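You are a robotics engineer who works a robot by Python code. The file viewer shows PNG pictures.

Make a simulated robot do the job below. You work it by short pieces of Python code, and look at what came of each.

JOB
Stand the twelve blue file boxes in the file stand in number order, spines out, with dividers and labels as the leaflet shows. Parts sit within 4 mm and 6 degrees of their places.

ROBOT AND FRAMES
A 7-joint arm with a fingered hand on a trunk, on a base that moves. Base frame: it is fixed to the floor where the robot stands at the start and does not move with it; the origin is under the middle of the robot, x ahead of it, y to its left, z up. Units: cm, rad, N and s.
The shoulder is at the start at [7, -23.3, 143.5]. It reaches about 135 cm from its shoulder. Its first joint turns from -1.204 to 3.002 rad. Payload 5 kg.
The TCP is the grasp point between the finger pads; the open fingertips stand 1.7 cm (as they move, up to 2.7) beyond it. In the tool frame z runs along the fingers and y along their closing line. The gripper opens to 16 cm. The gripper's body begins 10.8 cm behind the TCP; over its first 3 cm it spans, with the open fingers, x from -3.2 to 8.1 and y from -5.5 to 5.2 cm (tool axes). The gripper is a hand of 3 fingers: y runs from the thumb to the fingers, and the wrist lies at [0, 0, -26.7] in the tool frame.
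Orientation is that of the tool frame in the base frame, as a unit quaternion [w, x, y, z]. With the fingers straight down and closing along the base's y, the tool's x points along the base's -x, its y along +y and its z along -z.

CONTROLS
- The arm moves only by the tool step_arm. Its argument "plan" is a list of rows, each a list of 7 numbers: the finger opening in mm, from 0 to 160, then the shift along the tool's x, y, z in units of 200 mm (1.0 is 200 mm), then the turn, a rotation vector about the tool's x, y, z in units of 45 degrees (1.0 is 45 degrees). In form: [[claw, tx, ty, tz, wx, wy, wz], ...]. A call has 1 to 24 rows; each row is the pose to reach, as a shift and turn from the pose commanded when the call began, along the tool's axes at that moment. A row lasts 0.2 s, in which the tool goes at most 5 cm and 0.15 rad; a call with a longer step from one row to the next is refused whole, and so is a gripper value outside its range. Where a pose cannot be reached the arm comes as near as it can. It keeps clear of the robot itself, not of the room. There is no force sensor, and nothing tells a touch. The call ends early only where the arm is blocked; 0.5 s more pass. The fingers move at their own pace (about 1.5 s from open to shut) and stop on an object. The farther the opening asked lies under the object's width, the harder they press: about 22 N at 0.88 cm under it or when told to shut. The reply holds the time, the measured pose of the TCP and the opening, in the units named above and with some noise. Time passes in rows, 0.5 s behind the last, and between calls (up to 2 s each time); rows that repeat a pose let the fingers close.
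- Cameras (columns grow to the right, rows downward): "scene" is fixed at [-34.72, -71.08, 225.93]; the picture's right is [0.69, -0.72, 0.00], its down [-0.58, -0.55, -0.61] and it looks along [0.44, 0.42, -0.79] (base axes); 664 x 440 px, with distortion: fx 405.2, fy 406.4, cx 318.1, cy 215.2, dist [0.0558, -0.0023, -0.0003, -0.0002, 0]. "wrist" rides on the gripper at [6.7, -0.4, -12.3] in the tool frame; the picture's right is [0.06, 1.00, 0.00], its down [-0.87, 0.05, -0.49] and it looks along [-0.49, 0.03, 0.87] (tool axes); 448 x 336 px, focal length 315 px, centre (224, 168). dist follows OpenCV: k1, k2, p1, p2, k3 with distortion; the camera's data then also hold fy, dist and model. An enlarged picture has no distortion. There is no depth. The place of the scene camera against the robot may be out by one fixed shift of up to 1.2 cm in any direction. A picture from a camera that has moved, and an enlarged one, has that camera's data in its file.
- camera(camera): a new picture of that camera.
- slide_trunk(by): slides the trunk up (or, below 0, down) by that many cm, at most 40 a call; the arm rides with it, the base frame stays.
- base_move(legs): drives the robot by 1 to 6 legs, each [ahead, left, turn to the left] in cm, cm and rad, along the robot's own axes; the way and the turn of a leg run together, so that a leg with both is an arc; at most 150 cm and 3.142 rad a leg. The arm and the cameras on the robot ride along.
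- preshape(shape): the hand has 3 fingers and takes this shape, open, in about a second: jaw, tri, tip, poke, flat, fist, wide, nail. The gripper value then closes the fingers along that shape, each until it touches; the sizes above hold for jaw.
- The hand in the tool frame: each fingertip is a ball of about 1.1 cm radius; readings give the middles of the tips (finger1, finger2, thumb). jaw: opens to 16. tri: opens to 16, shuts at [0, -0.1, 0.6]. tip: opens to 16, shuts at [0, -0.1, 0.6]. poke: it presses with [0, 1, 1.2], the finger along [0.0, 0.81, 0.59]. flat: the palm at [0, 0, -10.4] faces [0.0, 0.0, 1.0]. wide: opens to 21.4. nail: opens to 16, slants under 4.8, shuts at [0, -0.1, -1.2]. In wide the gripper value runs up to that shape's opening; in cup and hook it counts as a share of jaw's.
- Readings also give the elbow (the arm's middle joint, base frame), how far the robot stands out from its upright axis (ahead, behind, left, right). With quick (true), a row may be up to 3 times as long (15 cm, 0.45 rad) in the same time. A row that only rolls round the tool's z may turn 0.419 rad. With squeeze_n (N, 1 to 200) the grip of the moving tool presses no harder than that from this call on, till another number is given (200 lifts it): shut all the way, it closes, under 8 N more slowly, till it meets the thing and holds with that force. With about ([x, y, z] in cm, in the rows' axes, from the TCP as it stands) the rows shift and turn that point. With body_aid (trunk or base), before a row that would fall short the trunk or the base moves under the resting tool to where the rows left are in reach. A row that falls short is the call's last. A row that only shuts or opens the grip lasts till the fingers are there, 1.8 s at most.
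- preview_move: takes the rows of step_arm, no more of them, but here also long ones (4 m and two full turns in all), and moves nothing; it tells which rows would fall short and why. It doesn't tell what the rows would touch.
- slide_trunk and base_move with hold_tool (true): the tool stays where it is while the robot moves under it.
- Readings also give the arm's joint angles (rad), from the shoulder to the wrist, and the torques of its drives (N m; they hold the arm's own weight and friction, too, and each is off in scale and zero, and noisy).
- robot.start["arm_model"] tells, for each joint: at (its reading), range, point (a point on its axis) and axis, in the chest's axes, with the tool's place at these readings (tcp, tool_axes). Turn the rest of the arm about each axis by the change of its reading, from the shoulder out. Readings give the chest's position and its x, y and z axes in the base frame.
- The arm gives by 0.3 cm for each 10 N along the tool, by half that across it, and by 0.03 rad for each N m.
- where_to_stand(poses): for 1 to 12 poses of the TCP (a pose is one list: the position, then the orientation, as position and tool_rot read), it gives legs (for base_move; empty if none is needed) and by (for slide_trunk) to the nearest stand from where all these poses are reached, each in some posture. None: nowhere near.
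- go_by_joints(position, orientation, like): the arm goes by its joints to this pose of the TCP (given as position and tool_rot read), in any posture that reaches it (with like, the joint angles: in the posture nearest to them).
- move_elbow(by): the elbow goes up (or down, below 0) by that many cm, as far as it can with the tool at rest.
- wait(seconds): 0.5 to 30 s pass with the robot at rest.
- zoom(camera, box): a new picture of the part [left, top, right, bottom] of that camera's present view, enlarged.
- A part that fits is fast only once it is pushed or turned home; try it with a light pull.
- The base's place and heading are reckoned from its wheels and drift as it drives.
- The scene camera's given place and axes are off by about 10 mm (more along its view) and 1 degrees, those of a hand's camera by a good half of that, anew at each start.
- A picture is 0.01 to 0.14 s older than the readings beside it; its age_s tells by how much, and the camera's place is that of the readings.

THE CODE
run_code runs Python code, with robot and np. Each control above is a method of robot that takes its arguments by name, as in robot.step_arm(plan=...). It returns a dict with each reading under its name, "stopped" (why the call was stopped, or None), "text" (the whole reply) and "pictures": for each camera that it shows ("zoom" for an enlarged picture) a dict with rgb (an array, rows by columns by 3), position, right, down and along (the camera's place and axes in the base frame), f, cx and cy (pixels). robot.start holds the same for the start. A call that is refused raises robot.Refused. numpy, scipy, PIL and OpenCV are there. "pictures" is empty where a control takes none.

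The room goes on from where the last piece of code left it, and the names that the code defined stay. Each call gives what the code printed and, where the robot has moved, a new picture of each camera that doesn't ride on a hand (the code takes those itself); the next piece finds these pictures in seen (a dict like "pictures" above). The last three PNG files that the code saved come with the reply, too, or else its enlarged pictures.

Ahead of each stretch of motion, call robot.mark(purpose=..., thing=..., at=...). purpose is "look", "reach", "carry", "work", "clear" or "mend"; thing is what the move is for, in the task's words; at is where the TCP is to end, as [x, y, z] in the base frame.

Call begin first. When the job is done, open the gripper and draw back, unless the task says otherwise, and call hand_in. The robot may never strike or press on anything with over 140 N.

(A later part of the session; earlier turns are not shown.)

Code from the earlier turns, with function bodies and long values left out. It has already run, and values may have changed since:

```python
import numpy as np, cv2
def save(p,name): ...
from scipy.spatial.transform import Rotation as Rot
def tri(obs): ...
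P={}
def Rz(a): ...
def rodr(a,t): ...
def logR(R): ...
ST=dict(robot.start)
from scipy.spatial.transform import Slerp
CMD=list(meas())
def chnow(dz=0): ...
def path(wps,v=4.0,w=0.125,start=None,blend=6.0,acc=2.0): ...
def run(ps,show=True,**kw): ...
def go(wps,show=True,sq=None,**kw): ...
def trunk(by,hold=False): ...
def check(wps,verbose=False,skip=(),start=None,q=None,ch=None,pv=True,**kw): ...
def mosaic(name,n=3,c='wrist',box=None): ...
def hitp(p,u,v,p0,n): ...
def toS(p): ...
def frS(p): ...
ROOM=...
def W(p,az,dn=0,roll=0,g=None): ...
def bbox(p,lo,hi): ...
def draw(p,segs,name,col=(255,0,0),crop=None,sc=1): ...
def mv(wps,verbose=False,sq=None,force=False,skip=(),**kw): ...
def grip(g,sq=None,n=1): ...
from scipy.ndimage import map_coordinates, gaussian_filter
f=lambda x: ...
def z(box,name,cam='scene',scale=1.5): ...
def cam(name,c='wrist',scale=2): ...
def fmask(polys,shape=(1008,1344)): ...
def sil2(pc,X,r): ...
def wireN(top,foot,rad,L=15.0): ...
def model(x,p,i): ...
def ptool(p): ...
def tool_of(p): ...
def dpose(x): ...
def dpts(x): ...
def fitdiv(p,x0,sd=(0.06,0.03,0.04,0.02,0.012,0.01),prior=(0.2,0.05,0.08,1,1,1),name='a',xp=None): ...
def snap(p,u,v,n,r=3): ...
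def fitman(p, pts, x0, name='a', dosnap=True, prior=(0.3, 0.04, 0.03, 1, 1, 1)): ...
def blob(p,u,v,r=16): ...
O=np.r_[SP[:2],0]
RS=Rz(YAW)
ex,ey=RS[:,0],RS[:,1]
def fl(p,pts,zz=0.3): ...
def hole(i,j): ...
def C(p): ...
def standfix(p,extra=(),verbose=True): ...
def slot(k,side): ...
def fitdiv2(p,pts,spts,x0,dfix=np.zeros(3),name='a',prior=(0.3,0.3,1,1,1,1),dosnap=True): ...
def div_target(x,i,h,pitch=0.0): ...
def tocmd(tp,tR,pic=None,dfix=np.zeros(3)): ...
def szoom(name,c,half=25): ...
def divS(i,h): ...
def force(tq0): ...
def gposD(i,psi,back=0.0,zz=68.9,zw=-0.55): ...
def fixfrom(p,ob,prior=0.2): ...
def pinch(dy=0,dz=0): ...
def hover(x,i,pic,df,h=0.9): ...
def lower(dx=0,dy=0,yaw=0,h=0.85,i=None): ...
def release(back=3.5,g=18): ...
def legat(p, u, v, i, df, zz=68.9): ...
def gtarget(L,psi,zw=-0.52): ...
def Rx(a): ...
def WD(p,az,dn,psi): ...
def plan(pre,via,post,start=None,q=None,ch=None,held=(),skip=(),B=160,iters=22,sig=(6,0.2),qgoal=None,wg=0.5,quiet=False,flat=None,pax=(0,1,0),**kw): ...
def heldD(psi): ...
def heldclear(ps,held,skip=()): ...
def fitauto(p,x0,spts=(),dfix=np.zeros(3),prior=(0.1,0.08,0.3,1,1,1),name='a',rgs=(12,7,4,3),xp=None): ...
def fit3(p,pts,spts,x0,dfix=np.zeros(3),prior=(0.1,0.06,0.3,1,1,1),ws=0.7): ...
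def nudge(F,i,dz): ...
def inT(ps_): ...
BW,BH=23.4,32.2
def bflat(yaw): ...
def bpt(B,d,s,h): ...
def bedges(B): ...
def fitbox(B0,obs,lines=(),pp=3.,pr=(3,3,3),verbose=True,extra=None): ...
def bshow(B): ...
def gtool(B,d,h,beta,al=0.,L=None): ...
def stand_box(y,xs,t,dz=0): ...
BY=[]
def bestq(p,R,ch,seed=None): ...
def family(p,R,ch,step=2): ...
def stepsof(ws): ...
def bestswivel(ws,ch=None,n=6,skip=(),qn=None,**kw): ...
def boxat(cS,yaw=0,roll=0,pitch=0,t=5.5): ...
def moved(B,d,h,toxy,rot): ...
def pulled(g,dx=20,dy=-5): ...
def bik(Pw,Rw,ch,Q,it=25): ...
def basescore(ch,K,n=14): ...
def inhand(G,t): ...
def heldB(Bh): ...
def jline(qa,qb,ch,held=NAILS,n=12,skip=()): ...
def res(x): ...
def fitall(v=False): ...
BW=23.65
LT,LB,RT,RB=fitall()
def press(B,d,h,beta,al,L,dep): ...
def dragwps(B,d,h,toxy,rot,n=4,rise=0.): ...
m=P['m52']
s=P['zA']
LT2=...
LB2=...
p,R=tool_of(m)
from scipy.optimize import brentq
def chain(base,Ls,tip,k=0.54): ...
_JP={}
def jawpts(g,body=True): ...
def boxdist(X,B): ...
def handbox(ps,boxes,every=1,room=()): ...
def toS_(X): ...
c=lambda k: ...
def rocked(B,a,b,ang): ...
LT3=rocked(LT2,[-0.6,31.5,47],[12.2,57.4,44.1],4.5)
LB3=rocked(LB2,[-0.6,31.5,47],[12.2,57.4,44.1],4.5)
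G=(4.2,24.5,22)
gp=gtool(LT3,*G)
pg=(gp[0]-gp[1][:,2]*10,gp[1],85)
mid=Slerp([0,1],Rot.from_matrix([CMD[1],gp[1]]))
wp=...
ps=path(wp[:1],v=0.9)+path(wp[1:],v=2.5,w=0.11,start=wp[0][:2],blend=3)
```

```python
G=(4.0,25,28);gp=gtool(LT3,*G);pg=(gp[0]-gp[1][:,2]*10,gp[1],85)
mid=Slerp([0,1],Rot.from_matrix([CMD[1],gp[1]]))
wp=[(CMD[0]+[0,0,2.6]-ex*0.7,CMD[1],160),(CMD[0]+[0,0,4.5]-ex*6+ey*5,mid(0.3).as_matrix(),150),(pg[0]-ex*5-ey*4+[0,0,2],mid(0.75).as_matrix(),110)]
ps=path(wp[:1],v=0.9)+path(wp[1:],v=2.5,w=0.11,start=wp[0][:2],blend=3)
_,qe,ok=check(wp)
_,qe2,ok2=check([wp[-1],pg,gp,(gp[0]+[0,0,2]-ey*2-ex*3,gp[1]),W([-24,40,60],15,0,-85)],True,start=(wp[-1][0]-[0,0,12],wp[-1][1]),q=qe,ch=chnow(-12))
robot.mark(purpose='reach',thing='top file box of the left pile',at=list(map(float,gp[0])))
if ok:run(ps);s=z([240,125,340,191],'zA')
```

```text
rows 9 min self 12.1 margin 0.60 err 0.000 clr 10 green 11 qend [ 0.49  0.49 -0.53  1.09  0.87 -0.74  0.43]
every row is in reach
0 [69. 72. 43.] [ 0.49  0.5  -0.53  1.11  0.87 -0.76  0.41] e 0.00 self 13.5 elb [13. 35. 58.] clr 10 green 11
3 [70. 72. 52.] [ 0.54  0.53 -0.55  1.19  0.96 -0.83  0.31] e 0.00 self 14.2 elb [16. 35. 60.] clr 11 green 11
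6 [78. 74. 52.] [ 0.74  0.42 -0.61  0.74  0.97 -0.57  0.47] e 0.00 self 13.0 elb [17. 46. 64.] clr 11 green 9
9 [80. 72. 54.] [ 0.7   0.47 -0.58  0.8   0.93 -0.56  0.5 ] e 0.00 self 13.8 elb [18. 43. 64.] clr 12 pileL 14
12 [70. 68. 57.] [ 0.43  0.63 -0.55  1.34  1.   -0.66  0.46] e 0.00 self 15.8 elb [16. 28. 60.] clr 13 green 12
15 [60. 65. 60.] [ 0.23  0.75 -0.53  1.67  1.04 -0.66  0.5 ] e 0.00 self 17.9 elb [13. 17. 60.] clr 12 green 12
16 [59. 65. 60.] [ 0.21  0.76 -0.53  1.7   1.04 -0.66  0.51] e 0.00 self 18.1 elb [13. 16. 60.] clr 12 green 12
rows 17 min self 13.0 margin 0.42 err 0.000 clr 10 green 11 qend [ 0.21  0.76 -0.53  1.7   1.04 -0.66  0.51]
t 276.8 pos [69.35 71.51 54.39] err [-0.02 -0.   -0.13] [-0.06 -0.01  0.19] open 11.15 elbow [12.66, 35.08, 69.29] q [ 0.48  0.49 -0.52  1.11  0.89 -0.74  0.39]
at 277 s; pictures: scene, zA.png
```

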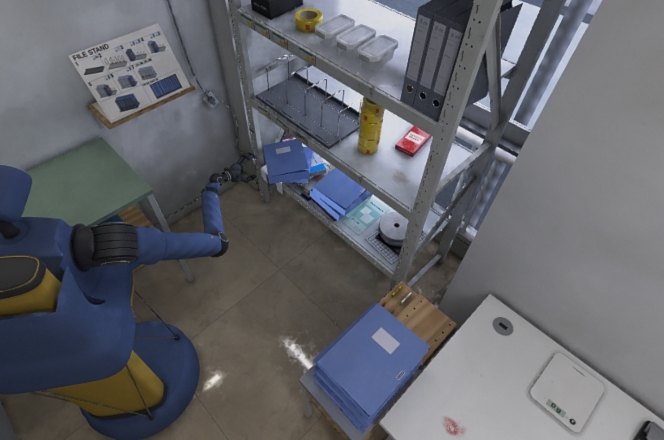

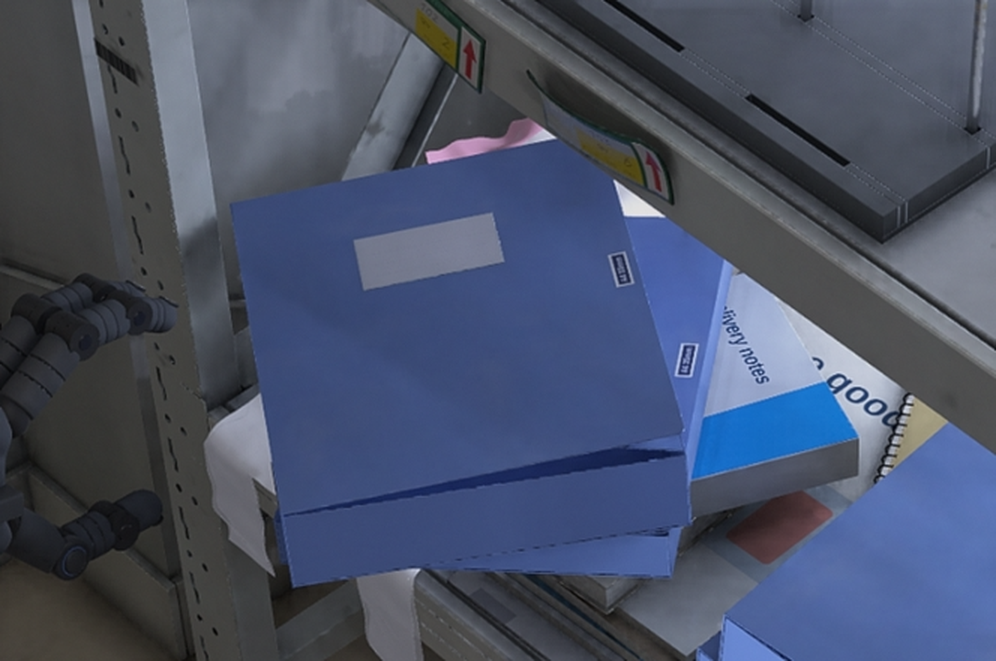

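```python
trunk(-12,True);print(ST['chest position'])
m=mosaic('m53')
```

```text
t 279.1 pos [69.32, 71.49, 54.35] open 10.87 elbow [15.81, 32.92, 59.93] q [ 0.51  0.57 -0.52  1.32  0.96 -0.92  0.23] stop None
[-44.73, 40.77, 100.46]
at 279 s; pictures: scene, m53.png
```

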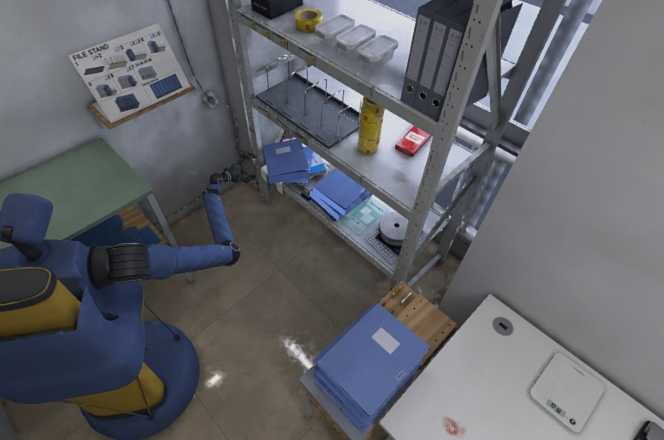

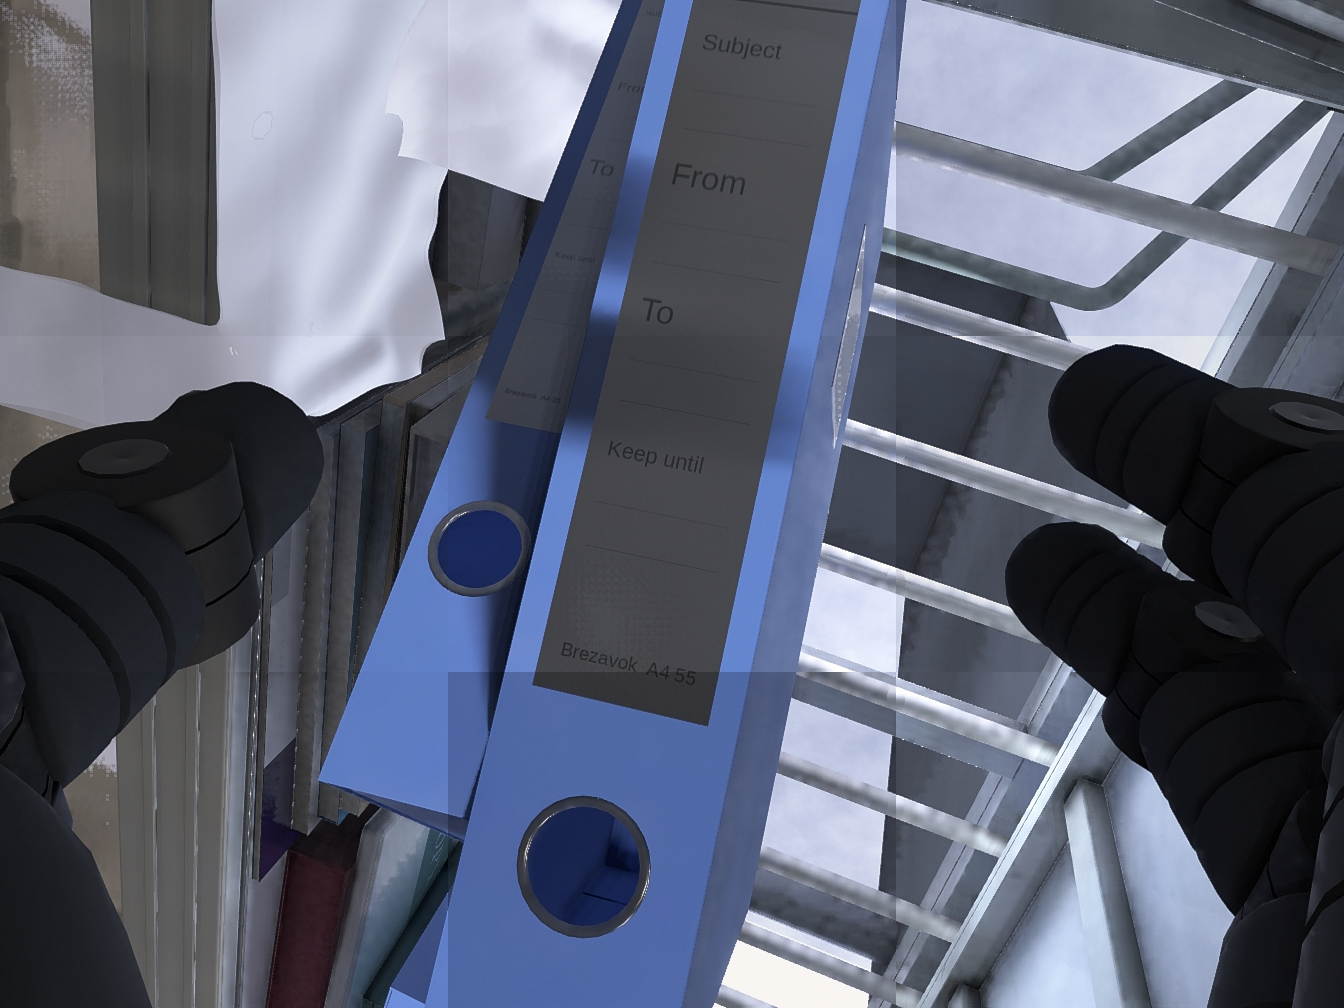

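```python
m=P['m53'];s=z([240,125,340,191],'zA')
def esnap(p,u,v,n=(1,0),r=7,w=4):
    """strongest edge near (u,v) along direction n"""
    n=np.array(n,float);n/=np.linalg.norm(n);t=np.array([-n[1],n[0]]);ss=np.arange(-r,r+0.01,0.25)
    im=p['rgb'].astype(np.float32);Pn=np.array([u,v])+ss[:,None,None]*n+np.linspace(-w,w,5)[None,:,None]*t
    pr=np.stack([map_coordinates(im[...,c],[Pn[...,1],Pn[...,0]],order=1,mode='nearest').mean(1) for c in range(3)],1)
    g=np.linalg.norm(gaussian_filter(pr,(2.5,0),order=(1,0),mode='nearest'),axis=1);k=g.argmax();return tuple(np.array([u,v])+ss[k]*n)
e1=[esnap(m,u,v,(0.97,0.23)) for u,v in[(660,10),(630,130),(535,540),(452,895)]];e2=[esnap(m,u,v,(0.98,0.2)) for u,v in[(887,10),(840,250),(762,630),(690,990)]];e3=[esnap(m,u,v,(0.93,0.36)) for u,v in[(618,10),(560,160),(400,570)]]
print(np.round(e1,1),np.round(e2,1),np.round(e3,1))
LT3=fitbox(LT3,[(s,(0,1,0),294,587),(s,(0,-1,0),280,515),(s,(0,-1,BH),231,204),(s,(BW,1,0),691,523),(s,(BW,-0.92,0),685,453)],[(m,(0,1,0),(0,1,BH),*e) for e in e1]+[(m,(0,-1,0),(0,-1,BH),*e) for e in e2],pp=2,pr=(3,3,3))
LB3=fitbox(LB3,[(m,(0,1,0),319,781),(s,(BW,1,0),672,578)],[(m,(0,1,0),(0,1,BH),*e) for e in e3]+[(s,(0,1,0),(BW,1,0),420,570),(s,(0,-1,BH),(BW,-1,BH),640,216),(s,(BW,-1,0),(BW,-1,BH),724,262),(m,(0,1,0),(0,-1,0),440,813)],pp=2,pr=(3,3,3))
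draw(m,bedges(LT3)+bedges(LB3),'a');draw(s,bedges(LT3)+bedges(LB3),'b')
for G in [(4.0,25,28),(4.3,26,25),(3.6,24,28)]:handbox([gtool(LT3,*G)+(80,)],{'LT':LT3,'LB':LB3},1,('postL','low'))
```

```text
[[662.4  10.6]
 [633.4 130.8]
 [535.5 540.1]
 [450.8 894.7]] [[886.8  10. ]
 [837.3 249.5]
 [758.8 629.4]
 [684.9 989. ]] [[618.   10. ]
 [559.5 159.8]
 [398.8 569.5]]
res [-0.1  1.5 -0.1 -0.   2.2 -1.4  1.5 -0.1  0.4 -1.   1.8  1.6  1.7  1.6 -1.4 -1.6 -1.7 -1.3] sd [0.04 0.05 0.02] [0.12 0.16 0.11]
  flat: spine corner (cover) [-15.3   32.66  57.67] open corner [ 4.52 19.79 58.59] centre [ 3.25 39.19 53.26] yaw 56.7 rise d/h 2.2 -7.6
res [-0.8  0.1 -0.1  1.4  0.8  0.5 -1.3  1.5  1.6 -0.6  0.1] sd [0.04 0.04 0.03] [0.26 0.16 0.17]
  flat: spine corner (cover) [-12.27  37.76  51.46] open corner [ 2.96 19.72 52.7 ] centre [ 7.52 38.77 48.41] yaw 39.8 rise d/h 3.0 -6.9
0 [ 1.  50.9 51.8] g 80 LT 1.3(0) LB -0.1(16) postL 4.5(4) low 6.2(19) zmin 43.7
0 [ 1.8 51.6 51.7] g 80 LT 1.3(0) LB -0.1(16) postL 3.4(4) low 5.9(20) zmin 43.5
0 [ 0.1 50.3 51.9] g 80 LT 1.3(0) LB -0.0(16) postL 5.3(3) low 6.4(18) zmin 43.8
at 279 s; pictures: zA.png, a.png, b.png
```

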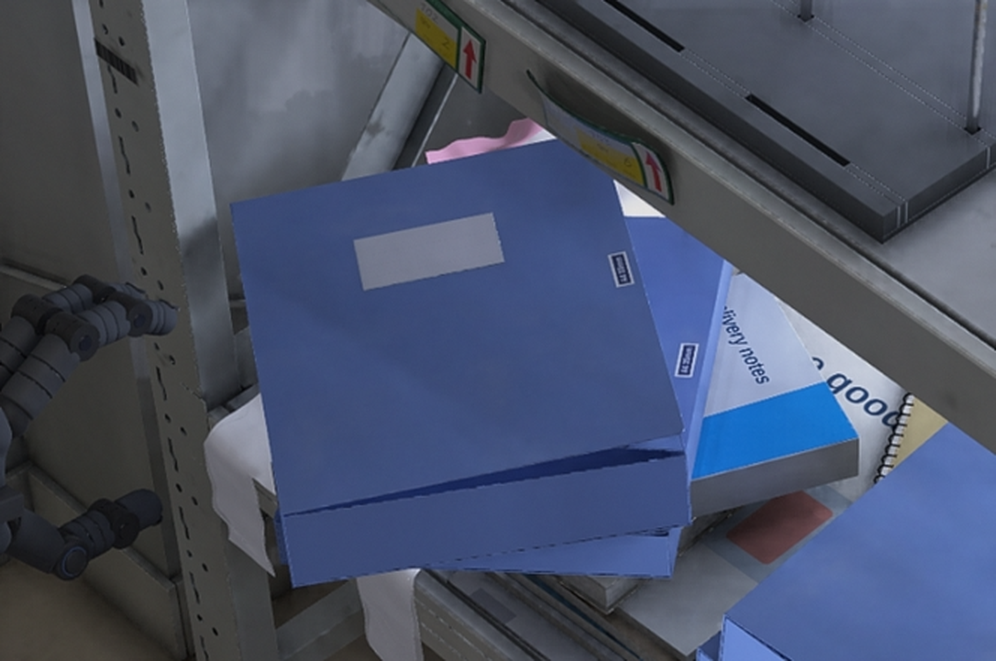

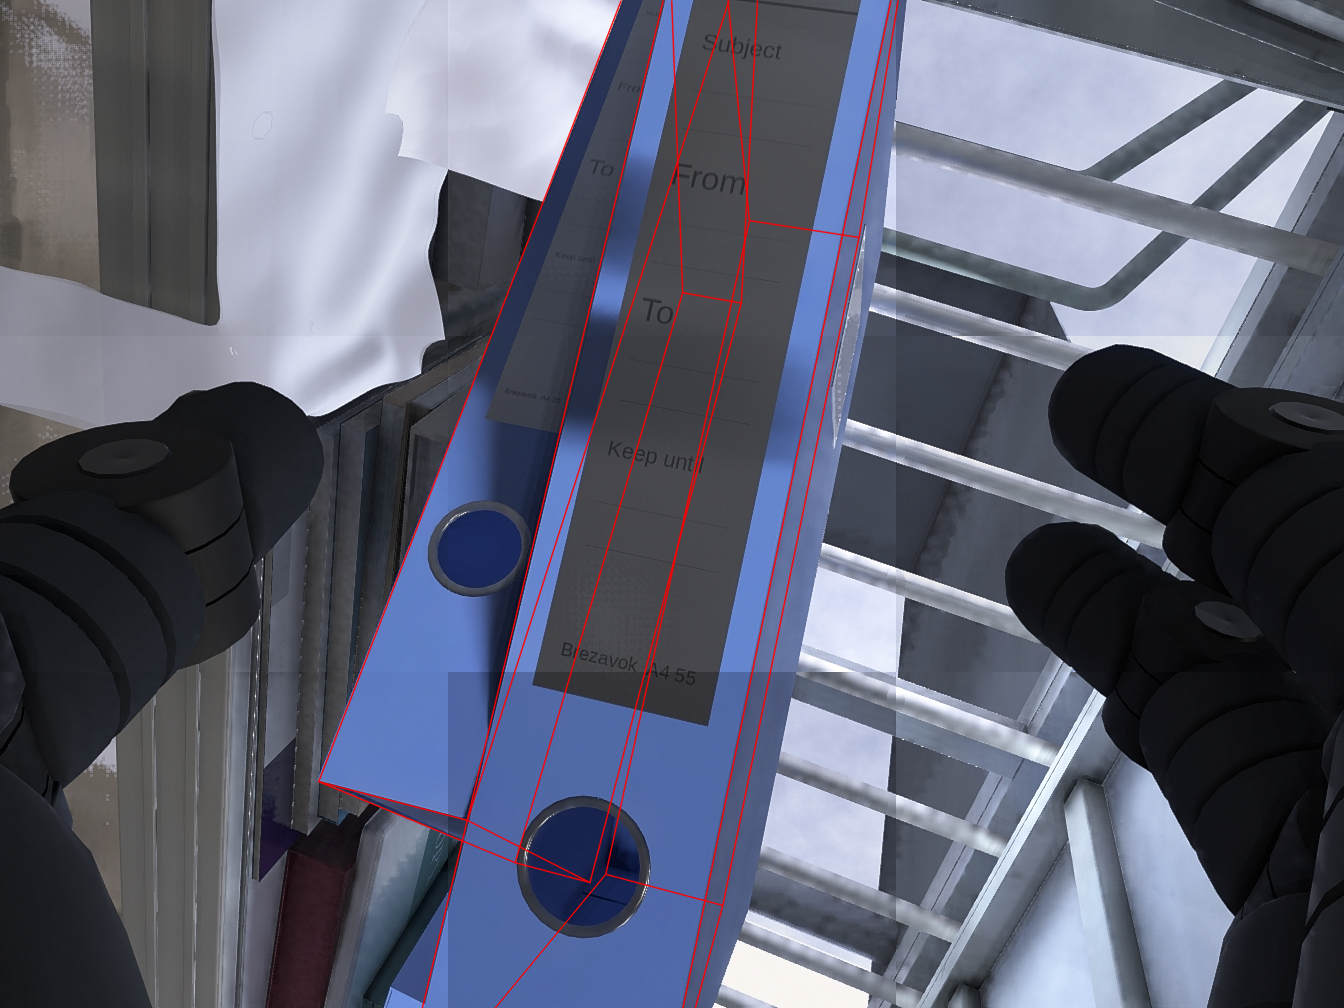

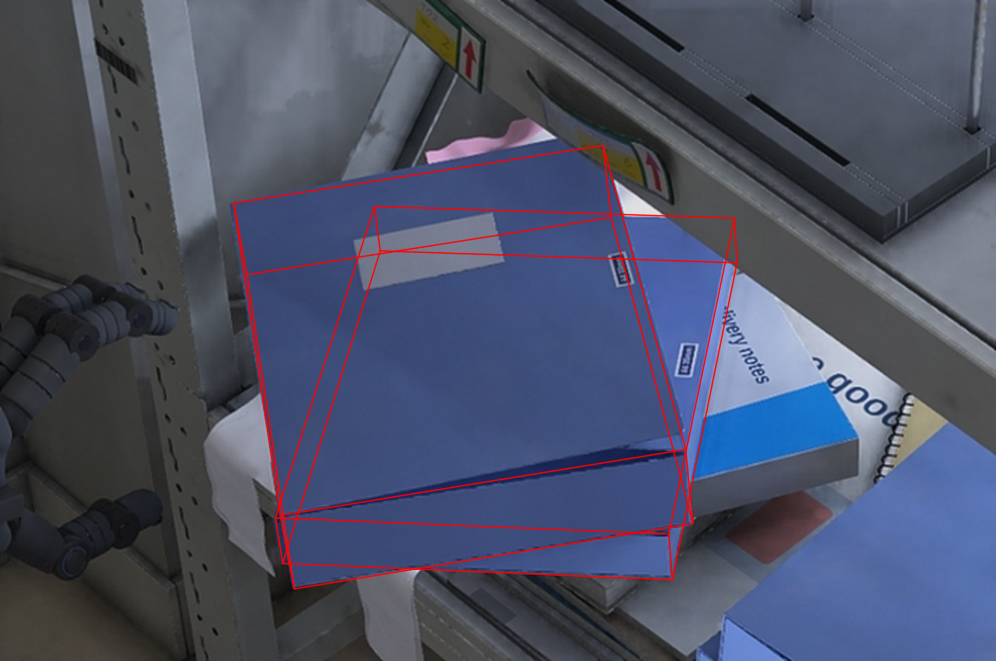

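```python
G=(3.9,25.3,28);gp=gtool(LT3,*G);tp,tR=tocmd(*gp,m)
robot.mark(purpose='reach',thing='top file box of the left pile',at=list(map(float,gp[0])))
ok=mv([(tp-tR[:,2]*7,tR,85),(tp,tR,78)],v=2.2,blend=2.5)
tq0=np.array(ST['joint torques'])
grip(0,200);print(ST['fingertips'])
robot.mark(purpose='carry',thing='file box',at=list(map(float,tp+[0,0,2.2])))
go([(tp+[0,0,2.2]-ey*1.0-ex*0.6,tR)],v=0.8);print(ST['fingertips'],ST['joint torques'],tq0,force(tq0))
m=mosaic('m54');s=z([240,125,340,191],'zA')
```

```text
rows 10 min self 12.4 margin 0.07 err 0.000 clr 7 green 7 qend [ 0.99  0.31 -0.92  0.1   0.78 -0.49  0.95]
every row is in reach
t 281.6 pos [84.96 73.89 51.6 ] err [ 0.33  0.31 -0.29] [0.04 0.05 0.26] open 7.87 elbow [18.33, 57.35, 72.62] q [ 0.98  0.3  -0.77  0.15  0.84 -0.41  0.81]
t 283.5 pos [84.96 73.9  51.57] err [ 0.33  0.32 -0.32] [0.1  0.1  0.21] open 5.04 elbow [18.15, 57.42, 72.53] q [ 0.98  0.3  -0.77  0.15  0.84 -0.41  0.81]
[[1.46, 3.65, 0.51], [-1.44, 3.55, 0.64], [-0.03, -3.51, 0.42]]
t 285.7 pos [83.95 72.76 54.16] err [0.   0.12 0.07] [-0.02  0.11  0.2 ] open 5.02 elbow [19.42, 48.75, 68.44] q [ 0.85  0.43 -0.72  0.53  0.91 -0.54  0.62]
[[1.51, 3.6, 0.55], [-1.44, 3.55, 0.64], [-0.03, -3.51, 0.42]] [53.76, 16.2, 5.5, 11.64, 2.43, 1.67, -0.32] [55.75  9.83  0.15  9.24  2.56  0.9  -0.2 ] [ 7.52 -0.57 -0.44]
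at 286 s; pictures: scene, m54.png, zA.png
```

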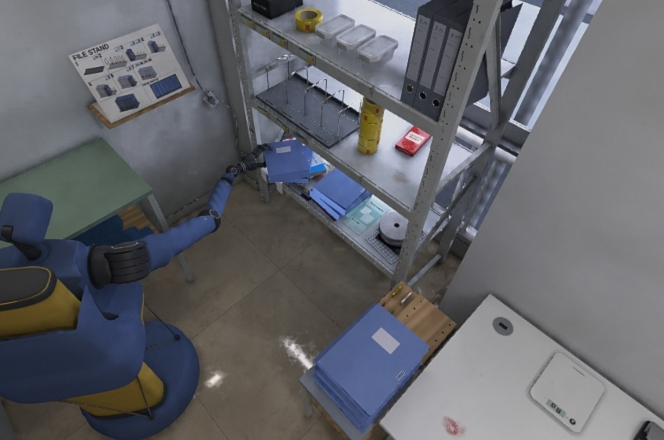

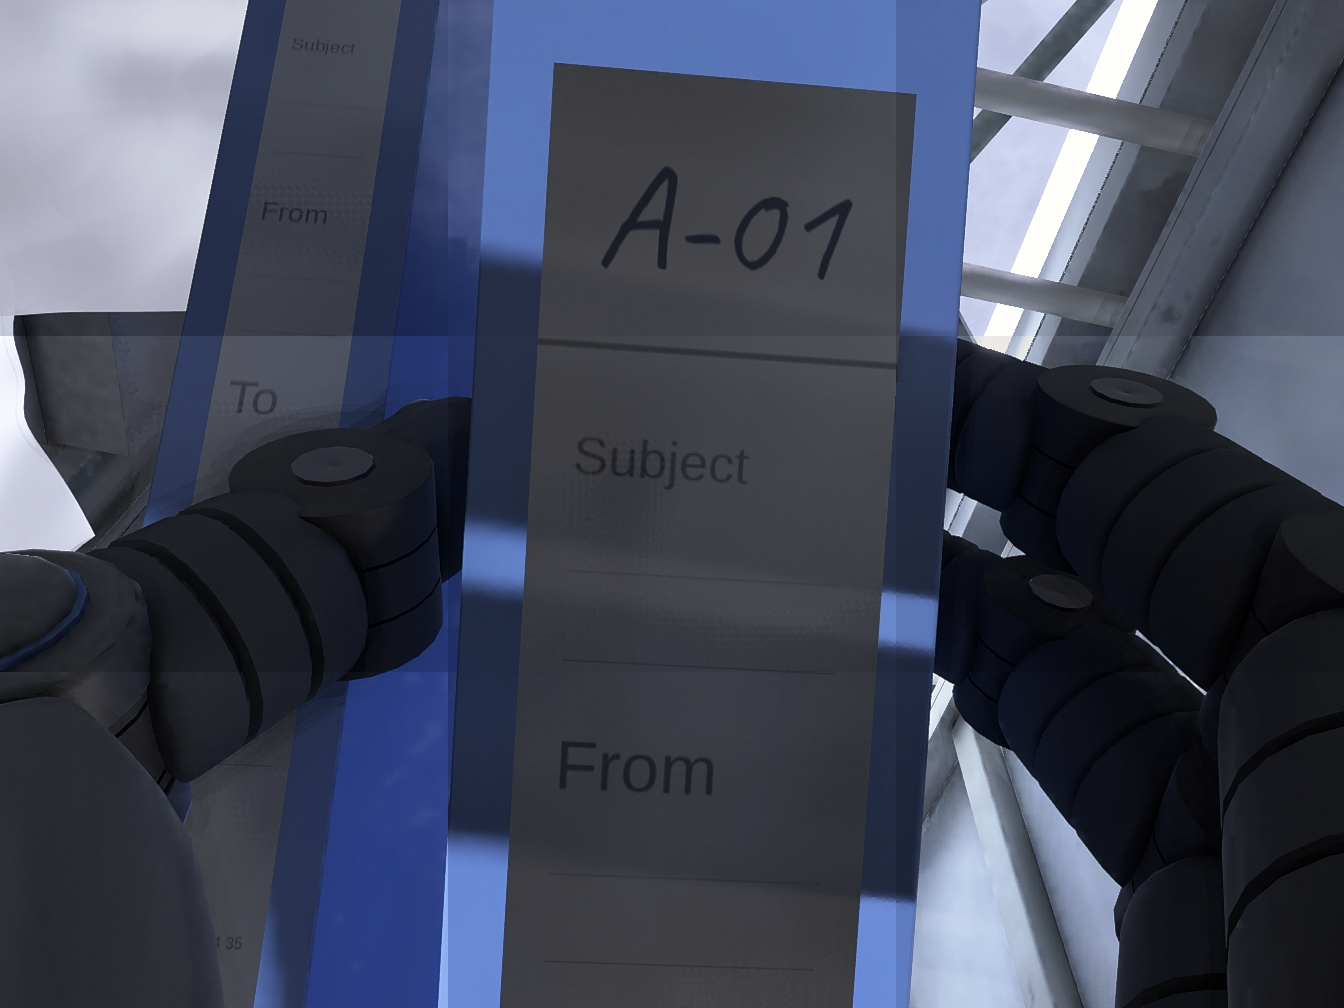

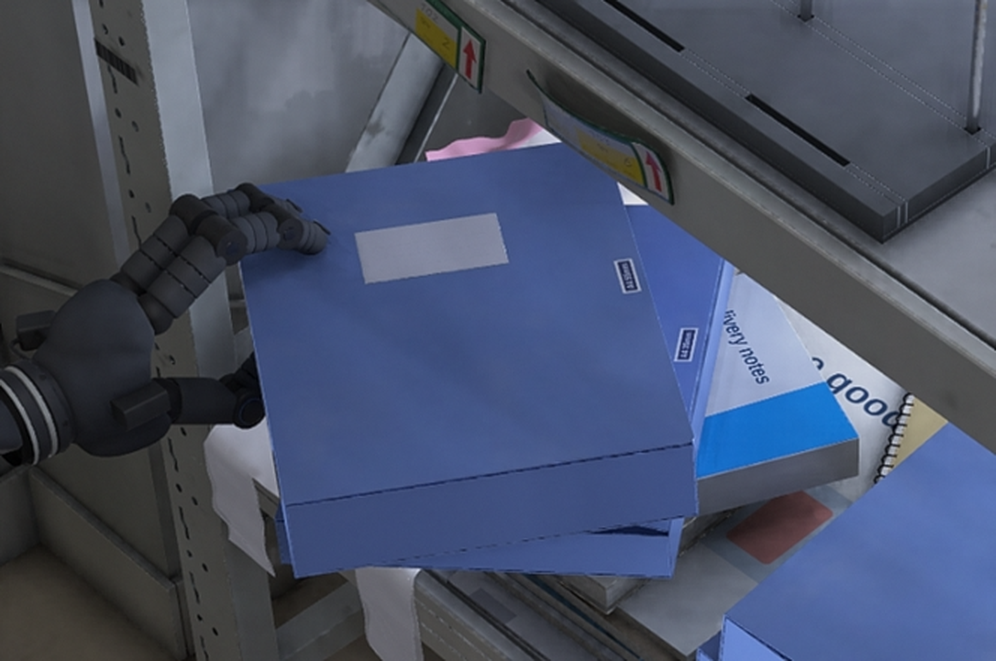

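```python
m=P['m54'];s=P['zA']
pT,RT_=tool_of(m);Bh0=inhand(G,5.5);Bp=(pT+RT_@Bh0[0],RT_@Bh0[1],5.5);bshow(Bp)
e1=[esnap(m,u,v,(1,0.05)) for u,v in[(493,10),(480,280),(461,660),(444,950)]];e2=[esnap(m,u,v,(1,0.07)) for u,v in[(981,10),(963,260),(932,700),(913,950)]];print(np.round(e1,1),np.round(e2,1))
B=fitbox(Bp,[(s,(0,1,0),296,578),(s,(0,-1,0),282,505),(s,(BW,1,0),697,514),(s,(BW,-1,0),692,443)],[(m,(0,1,0),(0,1,BH),*e) for e in e1]+[(m,(0,-1,0),(0,-1,BH),*e) for e in e2]+[(s,(0,-1,BH),(BW,-1,BH),562,143),(s,(0,-1,BH),(BW,-1,BH),345,175)],pp=2,pr=(5,5,5))
def tohand(B,pic,df=np.zeros(3)):
    p,R=tool_of(pic);return (R.T@(B[0]-p-df),R.T@B[1],B[2])
def showhand(Bh,Bh0):print('  in hand: turn about box axes (d,left,up)',np.degrees(logR(Bh0[1].T@Bh[1])),'TCP in box',Bh[1].T@(-Bh[0]))
Bh=tohand(B,m);showhand(Bh,Bh0)
def onspine(B,p,u,v):X=hitp(C(p),u,v,B[0],B[1][:,0]);return (B[1].T@(X-B[0]))[1:].round(2)
print([onspine(B,m,*uv) for uv in[(554.5,63),(916.5,94),(538,341),(897,367)]],[onspine(LT3,P['m53'],*uv) for uv in[(532.5,685),(708.5,726),(583,866),(856,13)]])
```

```text
flat: spine corner (cover) [-15.82  31.62  60.  ] open corner [ 4.   18.75 60.9 ] centre [ 2.73 38.17 55.6 ] yaw 56.7 rise d/h 2.2 -7.5
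[[493.   10. ]
 [477.8 279.9]
 [456.8 659.8]
 [440.5 949.8]] [[980.5  10. ]
 [962.5 260. ]
 [930.5 699.9]
 [912.8 950. ]]
res [-0.8  1.3  0.2 -0.2  2.2  3.3  1.  -0.5  0.2  0.1  0.4  0.3  1.6  0.7 -1.2 -1.8  2.6  3.2] sd [0.04 0.05 0.03] [0.11 0.15 0.07]
  flat: spine corner (cover) [-16.02  31.21  60.09] open corner [ 3.76 18.25 60.76] centre [ 2.54 37.71 55.63] yaw 56.6 rise d/h 1.6 -7.4
  in hand: turn about box axes (d,left,up) [0.15 0.19 0.6 ] TCP in box [ 3.3   0.07 25.5 ]
[array([ 2.3 , 30.49]), array([-1.9 , 30.51]), array([ 2.3 , 27.33]), array([-1.89, 27.33])] [array([2.17, 9.81]), array([-1.93,  9.83]), array([0.12, 6.27]), array([-1.84, 27.24])]
at 286 s; pictures: none, as the robot has not moved
```

```python
def btool(B,Bh):
    R=B[1]@Bh[1].T;return B[0]-R@Bh[0],R
def bof(p,R,Bh):return (p+R@Bh[0],R@Bh[1],Bh[2])
def heldB(Bh):
    t=Bh[2];r=t/2;pts=[(d,h) for d in np.linspace(r*0.6,BW-r*0.6,4) for h in(r*0.6,BH-r*0.6)]+[(d,h) for d in(r*0.6,BW-r*0.6) for h in(BH/4,BH/2,3*BH/4)]
    return [(bpt(Bh,d,0,h),r) for d,h in pts]
def boxclear(ps,Bh,keys=None,others={}):
    L=np.array([[d,s*Bh[2]/2,h] for s in(-1,1) for d in np.linspace(0,BW,9) for h in np.linspace(0,BH,12) if d in(0,BW) or h in(0,BH)]);out={}
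    for i,(p,R,*_) in enumerate(ps):
        B=bof(p,R,Bh);X=B[0]+L@B[1].T
        for k,b in ROOM.items():
            if keys is None or k in keys:out[k]=min(out.get(k,(99,0)),(round(float(bbox(toS_(X),*b).min()),1),i))
        for k,b in others.items():out[k]=min(out.get(k,(99,0)),(round(float(boxdist(X,b).min()),1),i))
    return sorted([(v[0],k,v[1]) for k,v in out.items()])[:5]
ROOM['pileL']=([-12.5,19,0],[28,58,53]);ROOM['pileR']=([-1.5,-14,0],[32,13,58.5])
Bh1=Bh;hb=heldB(Bh)
pre=[(CMD[0]+[0,0,2.5]-ex*6-ey*3,CMD[1]),(CMD[0]+[0,0,6]-ex*17-ey*6,Rz(0.1)@CMD[1])]
via=[btool(boxat([-20,32,70],-12,80),Bh),btool(boxat([-18,42,95],-5,35),Bh)]
hov=btool(stand_box(BY[0]-0.3,-22,5.5,2.5),Bh)
post=[btool(stand_box(BY[0]-2,-27,5.5,3),Bh),hov]
wp,qe,c=plan(pre,via,post,held=hb,cl=4,sig=(4,0.15))
ps,qe,ok=check(wp,True,v=3.5,w=0.1);print(boxclear(ps[2:],Bh,None,{'LB':LB3}))
check([btool(stand_box(BY[0],-4,5.5),Bh)],start=hov,q=qe);
```

```text
cost 2.0 margin 0.21 self 14.6 clr 2.3 err 0.2 qend [ 0.99  0.54 -0.47  1.52  1.12 -0.51  1.27]
  via [-27.  43.  80.] az 15 dn -3 y_z 0.87
  via [-32.  45. 100.] az 18 dn -11 y_z 0.52
0 [83. 72. 54.] [ 0.84  0.43 -0.72  0.53  0.91 -0.54  0.63] e 0.00 self 13.6 elb [19. 49. 68.] clr 1 pileL 14
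3 [75. 70. 57.] [ 0.65  0.58 -0.72  1.04  1.1  -0.73  0.39] e 0.00 self 15.2 elb [19. 37. 64.] clr 10 pileL 14
6 [67. 68. 62.] [ 0.52  0.68 -0.72  1.41  1.23 -0.81  0.28] e 0.00 self 16.7 elb [18. 29. 63.] clr 10 green 12
9 [62. 68. 70.] [ 0.46  0.76 -0.66  1.67  1.25 -0.85  0.39] e 0.00 self 17.9 elb [19. 24. 64.] clr 7 green 12
12 [57. 68. 78.] [ 0.43  0.81 -0.6   1.86  1.23 -0.87  0.57] e 0.00 self 18.7 elb [19. 21. 65.] clr 6 green 12
15 [54. 69. 88.] [ 0.46  0.81 -0.54  2.    1.22 -0.89  0.69] e 0.00 self 18.9 elb [20. 22. 66.] clr 5 green 12
18 [52. 70. 97.] [ 0.55  0.77 -0.49  2.06  1.23 -0.9   0.78] e 0.00 self 18.3 elb [21. 26. 67.] clr 4 green 12
21 [ 54.  72. 107.] [ 0.69  0.69 -0.47  1.97  1.22 -0.8   0.9 ] e 0.00 self 17.4 elb [23. 33. 69.] clr 5 green 12
24 [ 58.  74. 116.] [ 0.87  0.6  -0.48  1.77  1.2  -0.64  1.07] e 0.00 self 16.5 elb [24. 41. 72.] clr 8 green 10
27 [ 64.  76. 120.] [ 0.98  0.54 -0.47  1.54  1.14 -0.52  1.26] e 0.00 self 16.3 elb [25. 46. 76.] clr 11 green 9
28 [ 65.  76. 120.] [ 0.99  0.54 -0.47  1.52  1.12 -0.51  1.28] e 0.00 self 16.3 elb [25. 46. 77.] clr 11 green 9
rows 29 min self 13.6 margin 0.22 err 0.000 clr 1 pileL 14 qend [ 0.99  0.54 -0.47  1.52  1.12 -0.51  1.28]
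every row is in reach
[(-0.2, 'pileL', 0), (1.8, 'mid', 23), (2.0, 'pileR', 0), (3.8, 'LB', 0), (4.8, 'postL', 0)]
rows 7 min self 16.3 margin 0.36 err 0.000 clr 11 postL 14 qend [ 1.11  0.55 -0.43  1.05  0.86 -0.33  1.63]
at 286 s; pictures: scene
```

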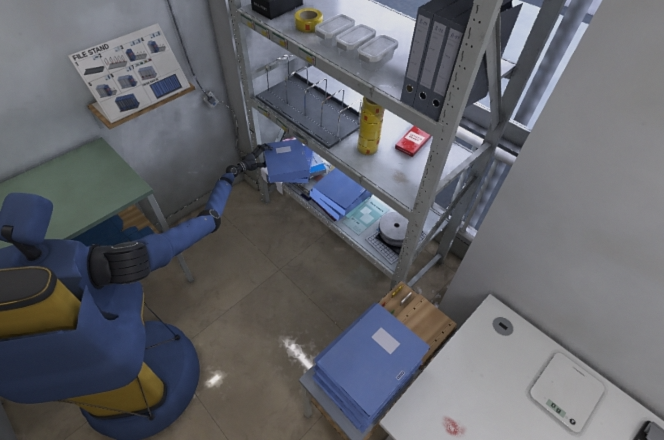

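```python
robot.mark(purpose='carry',thing='file box A-01',at=list(map(float,btool(stand_box(BY[0],-5,5.5),Bh)[0])))
run(ps);print(ST['fingertips'])
m=mosaic('m55');s=z([195,25,325,111+25],'zA',scale=2)
pT,RT_=tool_of(m);Bp=bof(pT,RT_,Bh);bshow(Bp);draw(s,bedges(Bp),'a')
```

```text
t 293.2 pos [ 65.14  76.02 119.98] err [ 0.14 -0.17  0.01] [-0.03  0.25  0.31] open 4.99 elbow [25.57, 46.1, 76.6] q [ 0.99  0.53 -0.46  1.54  1.12 -0.52  1.25]
[[1.5, 3.6, 0.67], [-1.44, 3.55, 0.64], [-0.03, -3.51, 0.42]]
  upright: spine foot [-22.05  51.74  94.58] back foot [ 1.6  51.84 94.52] yaw 0.24 nose-down 0.15 lean-left 0.10
at 293 s; pictures: scene, m55.png, zA.png, a.png
```

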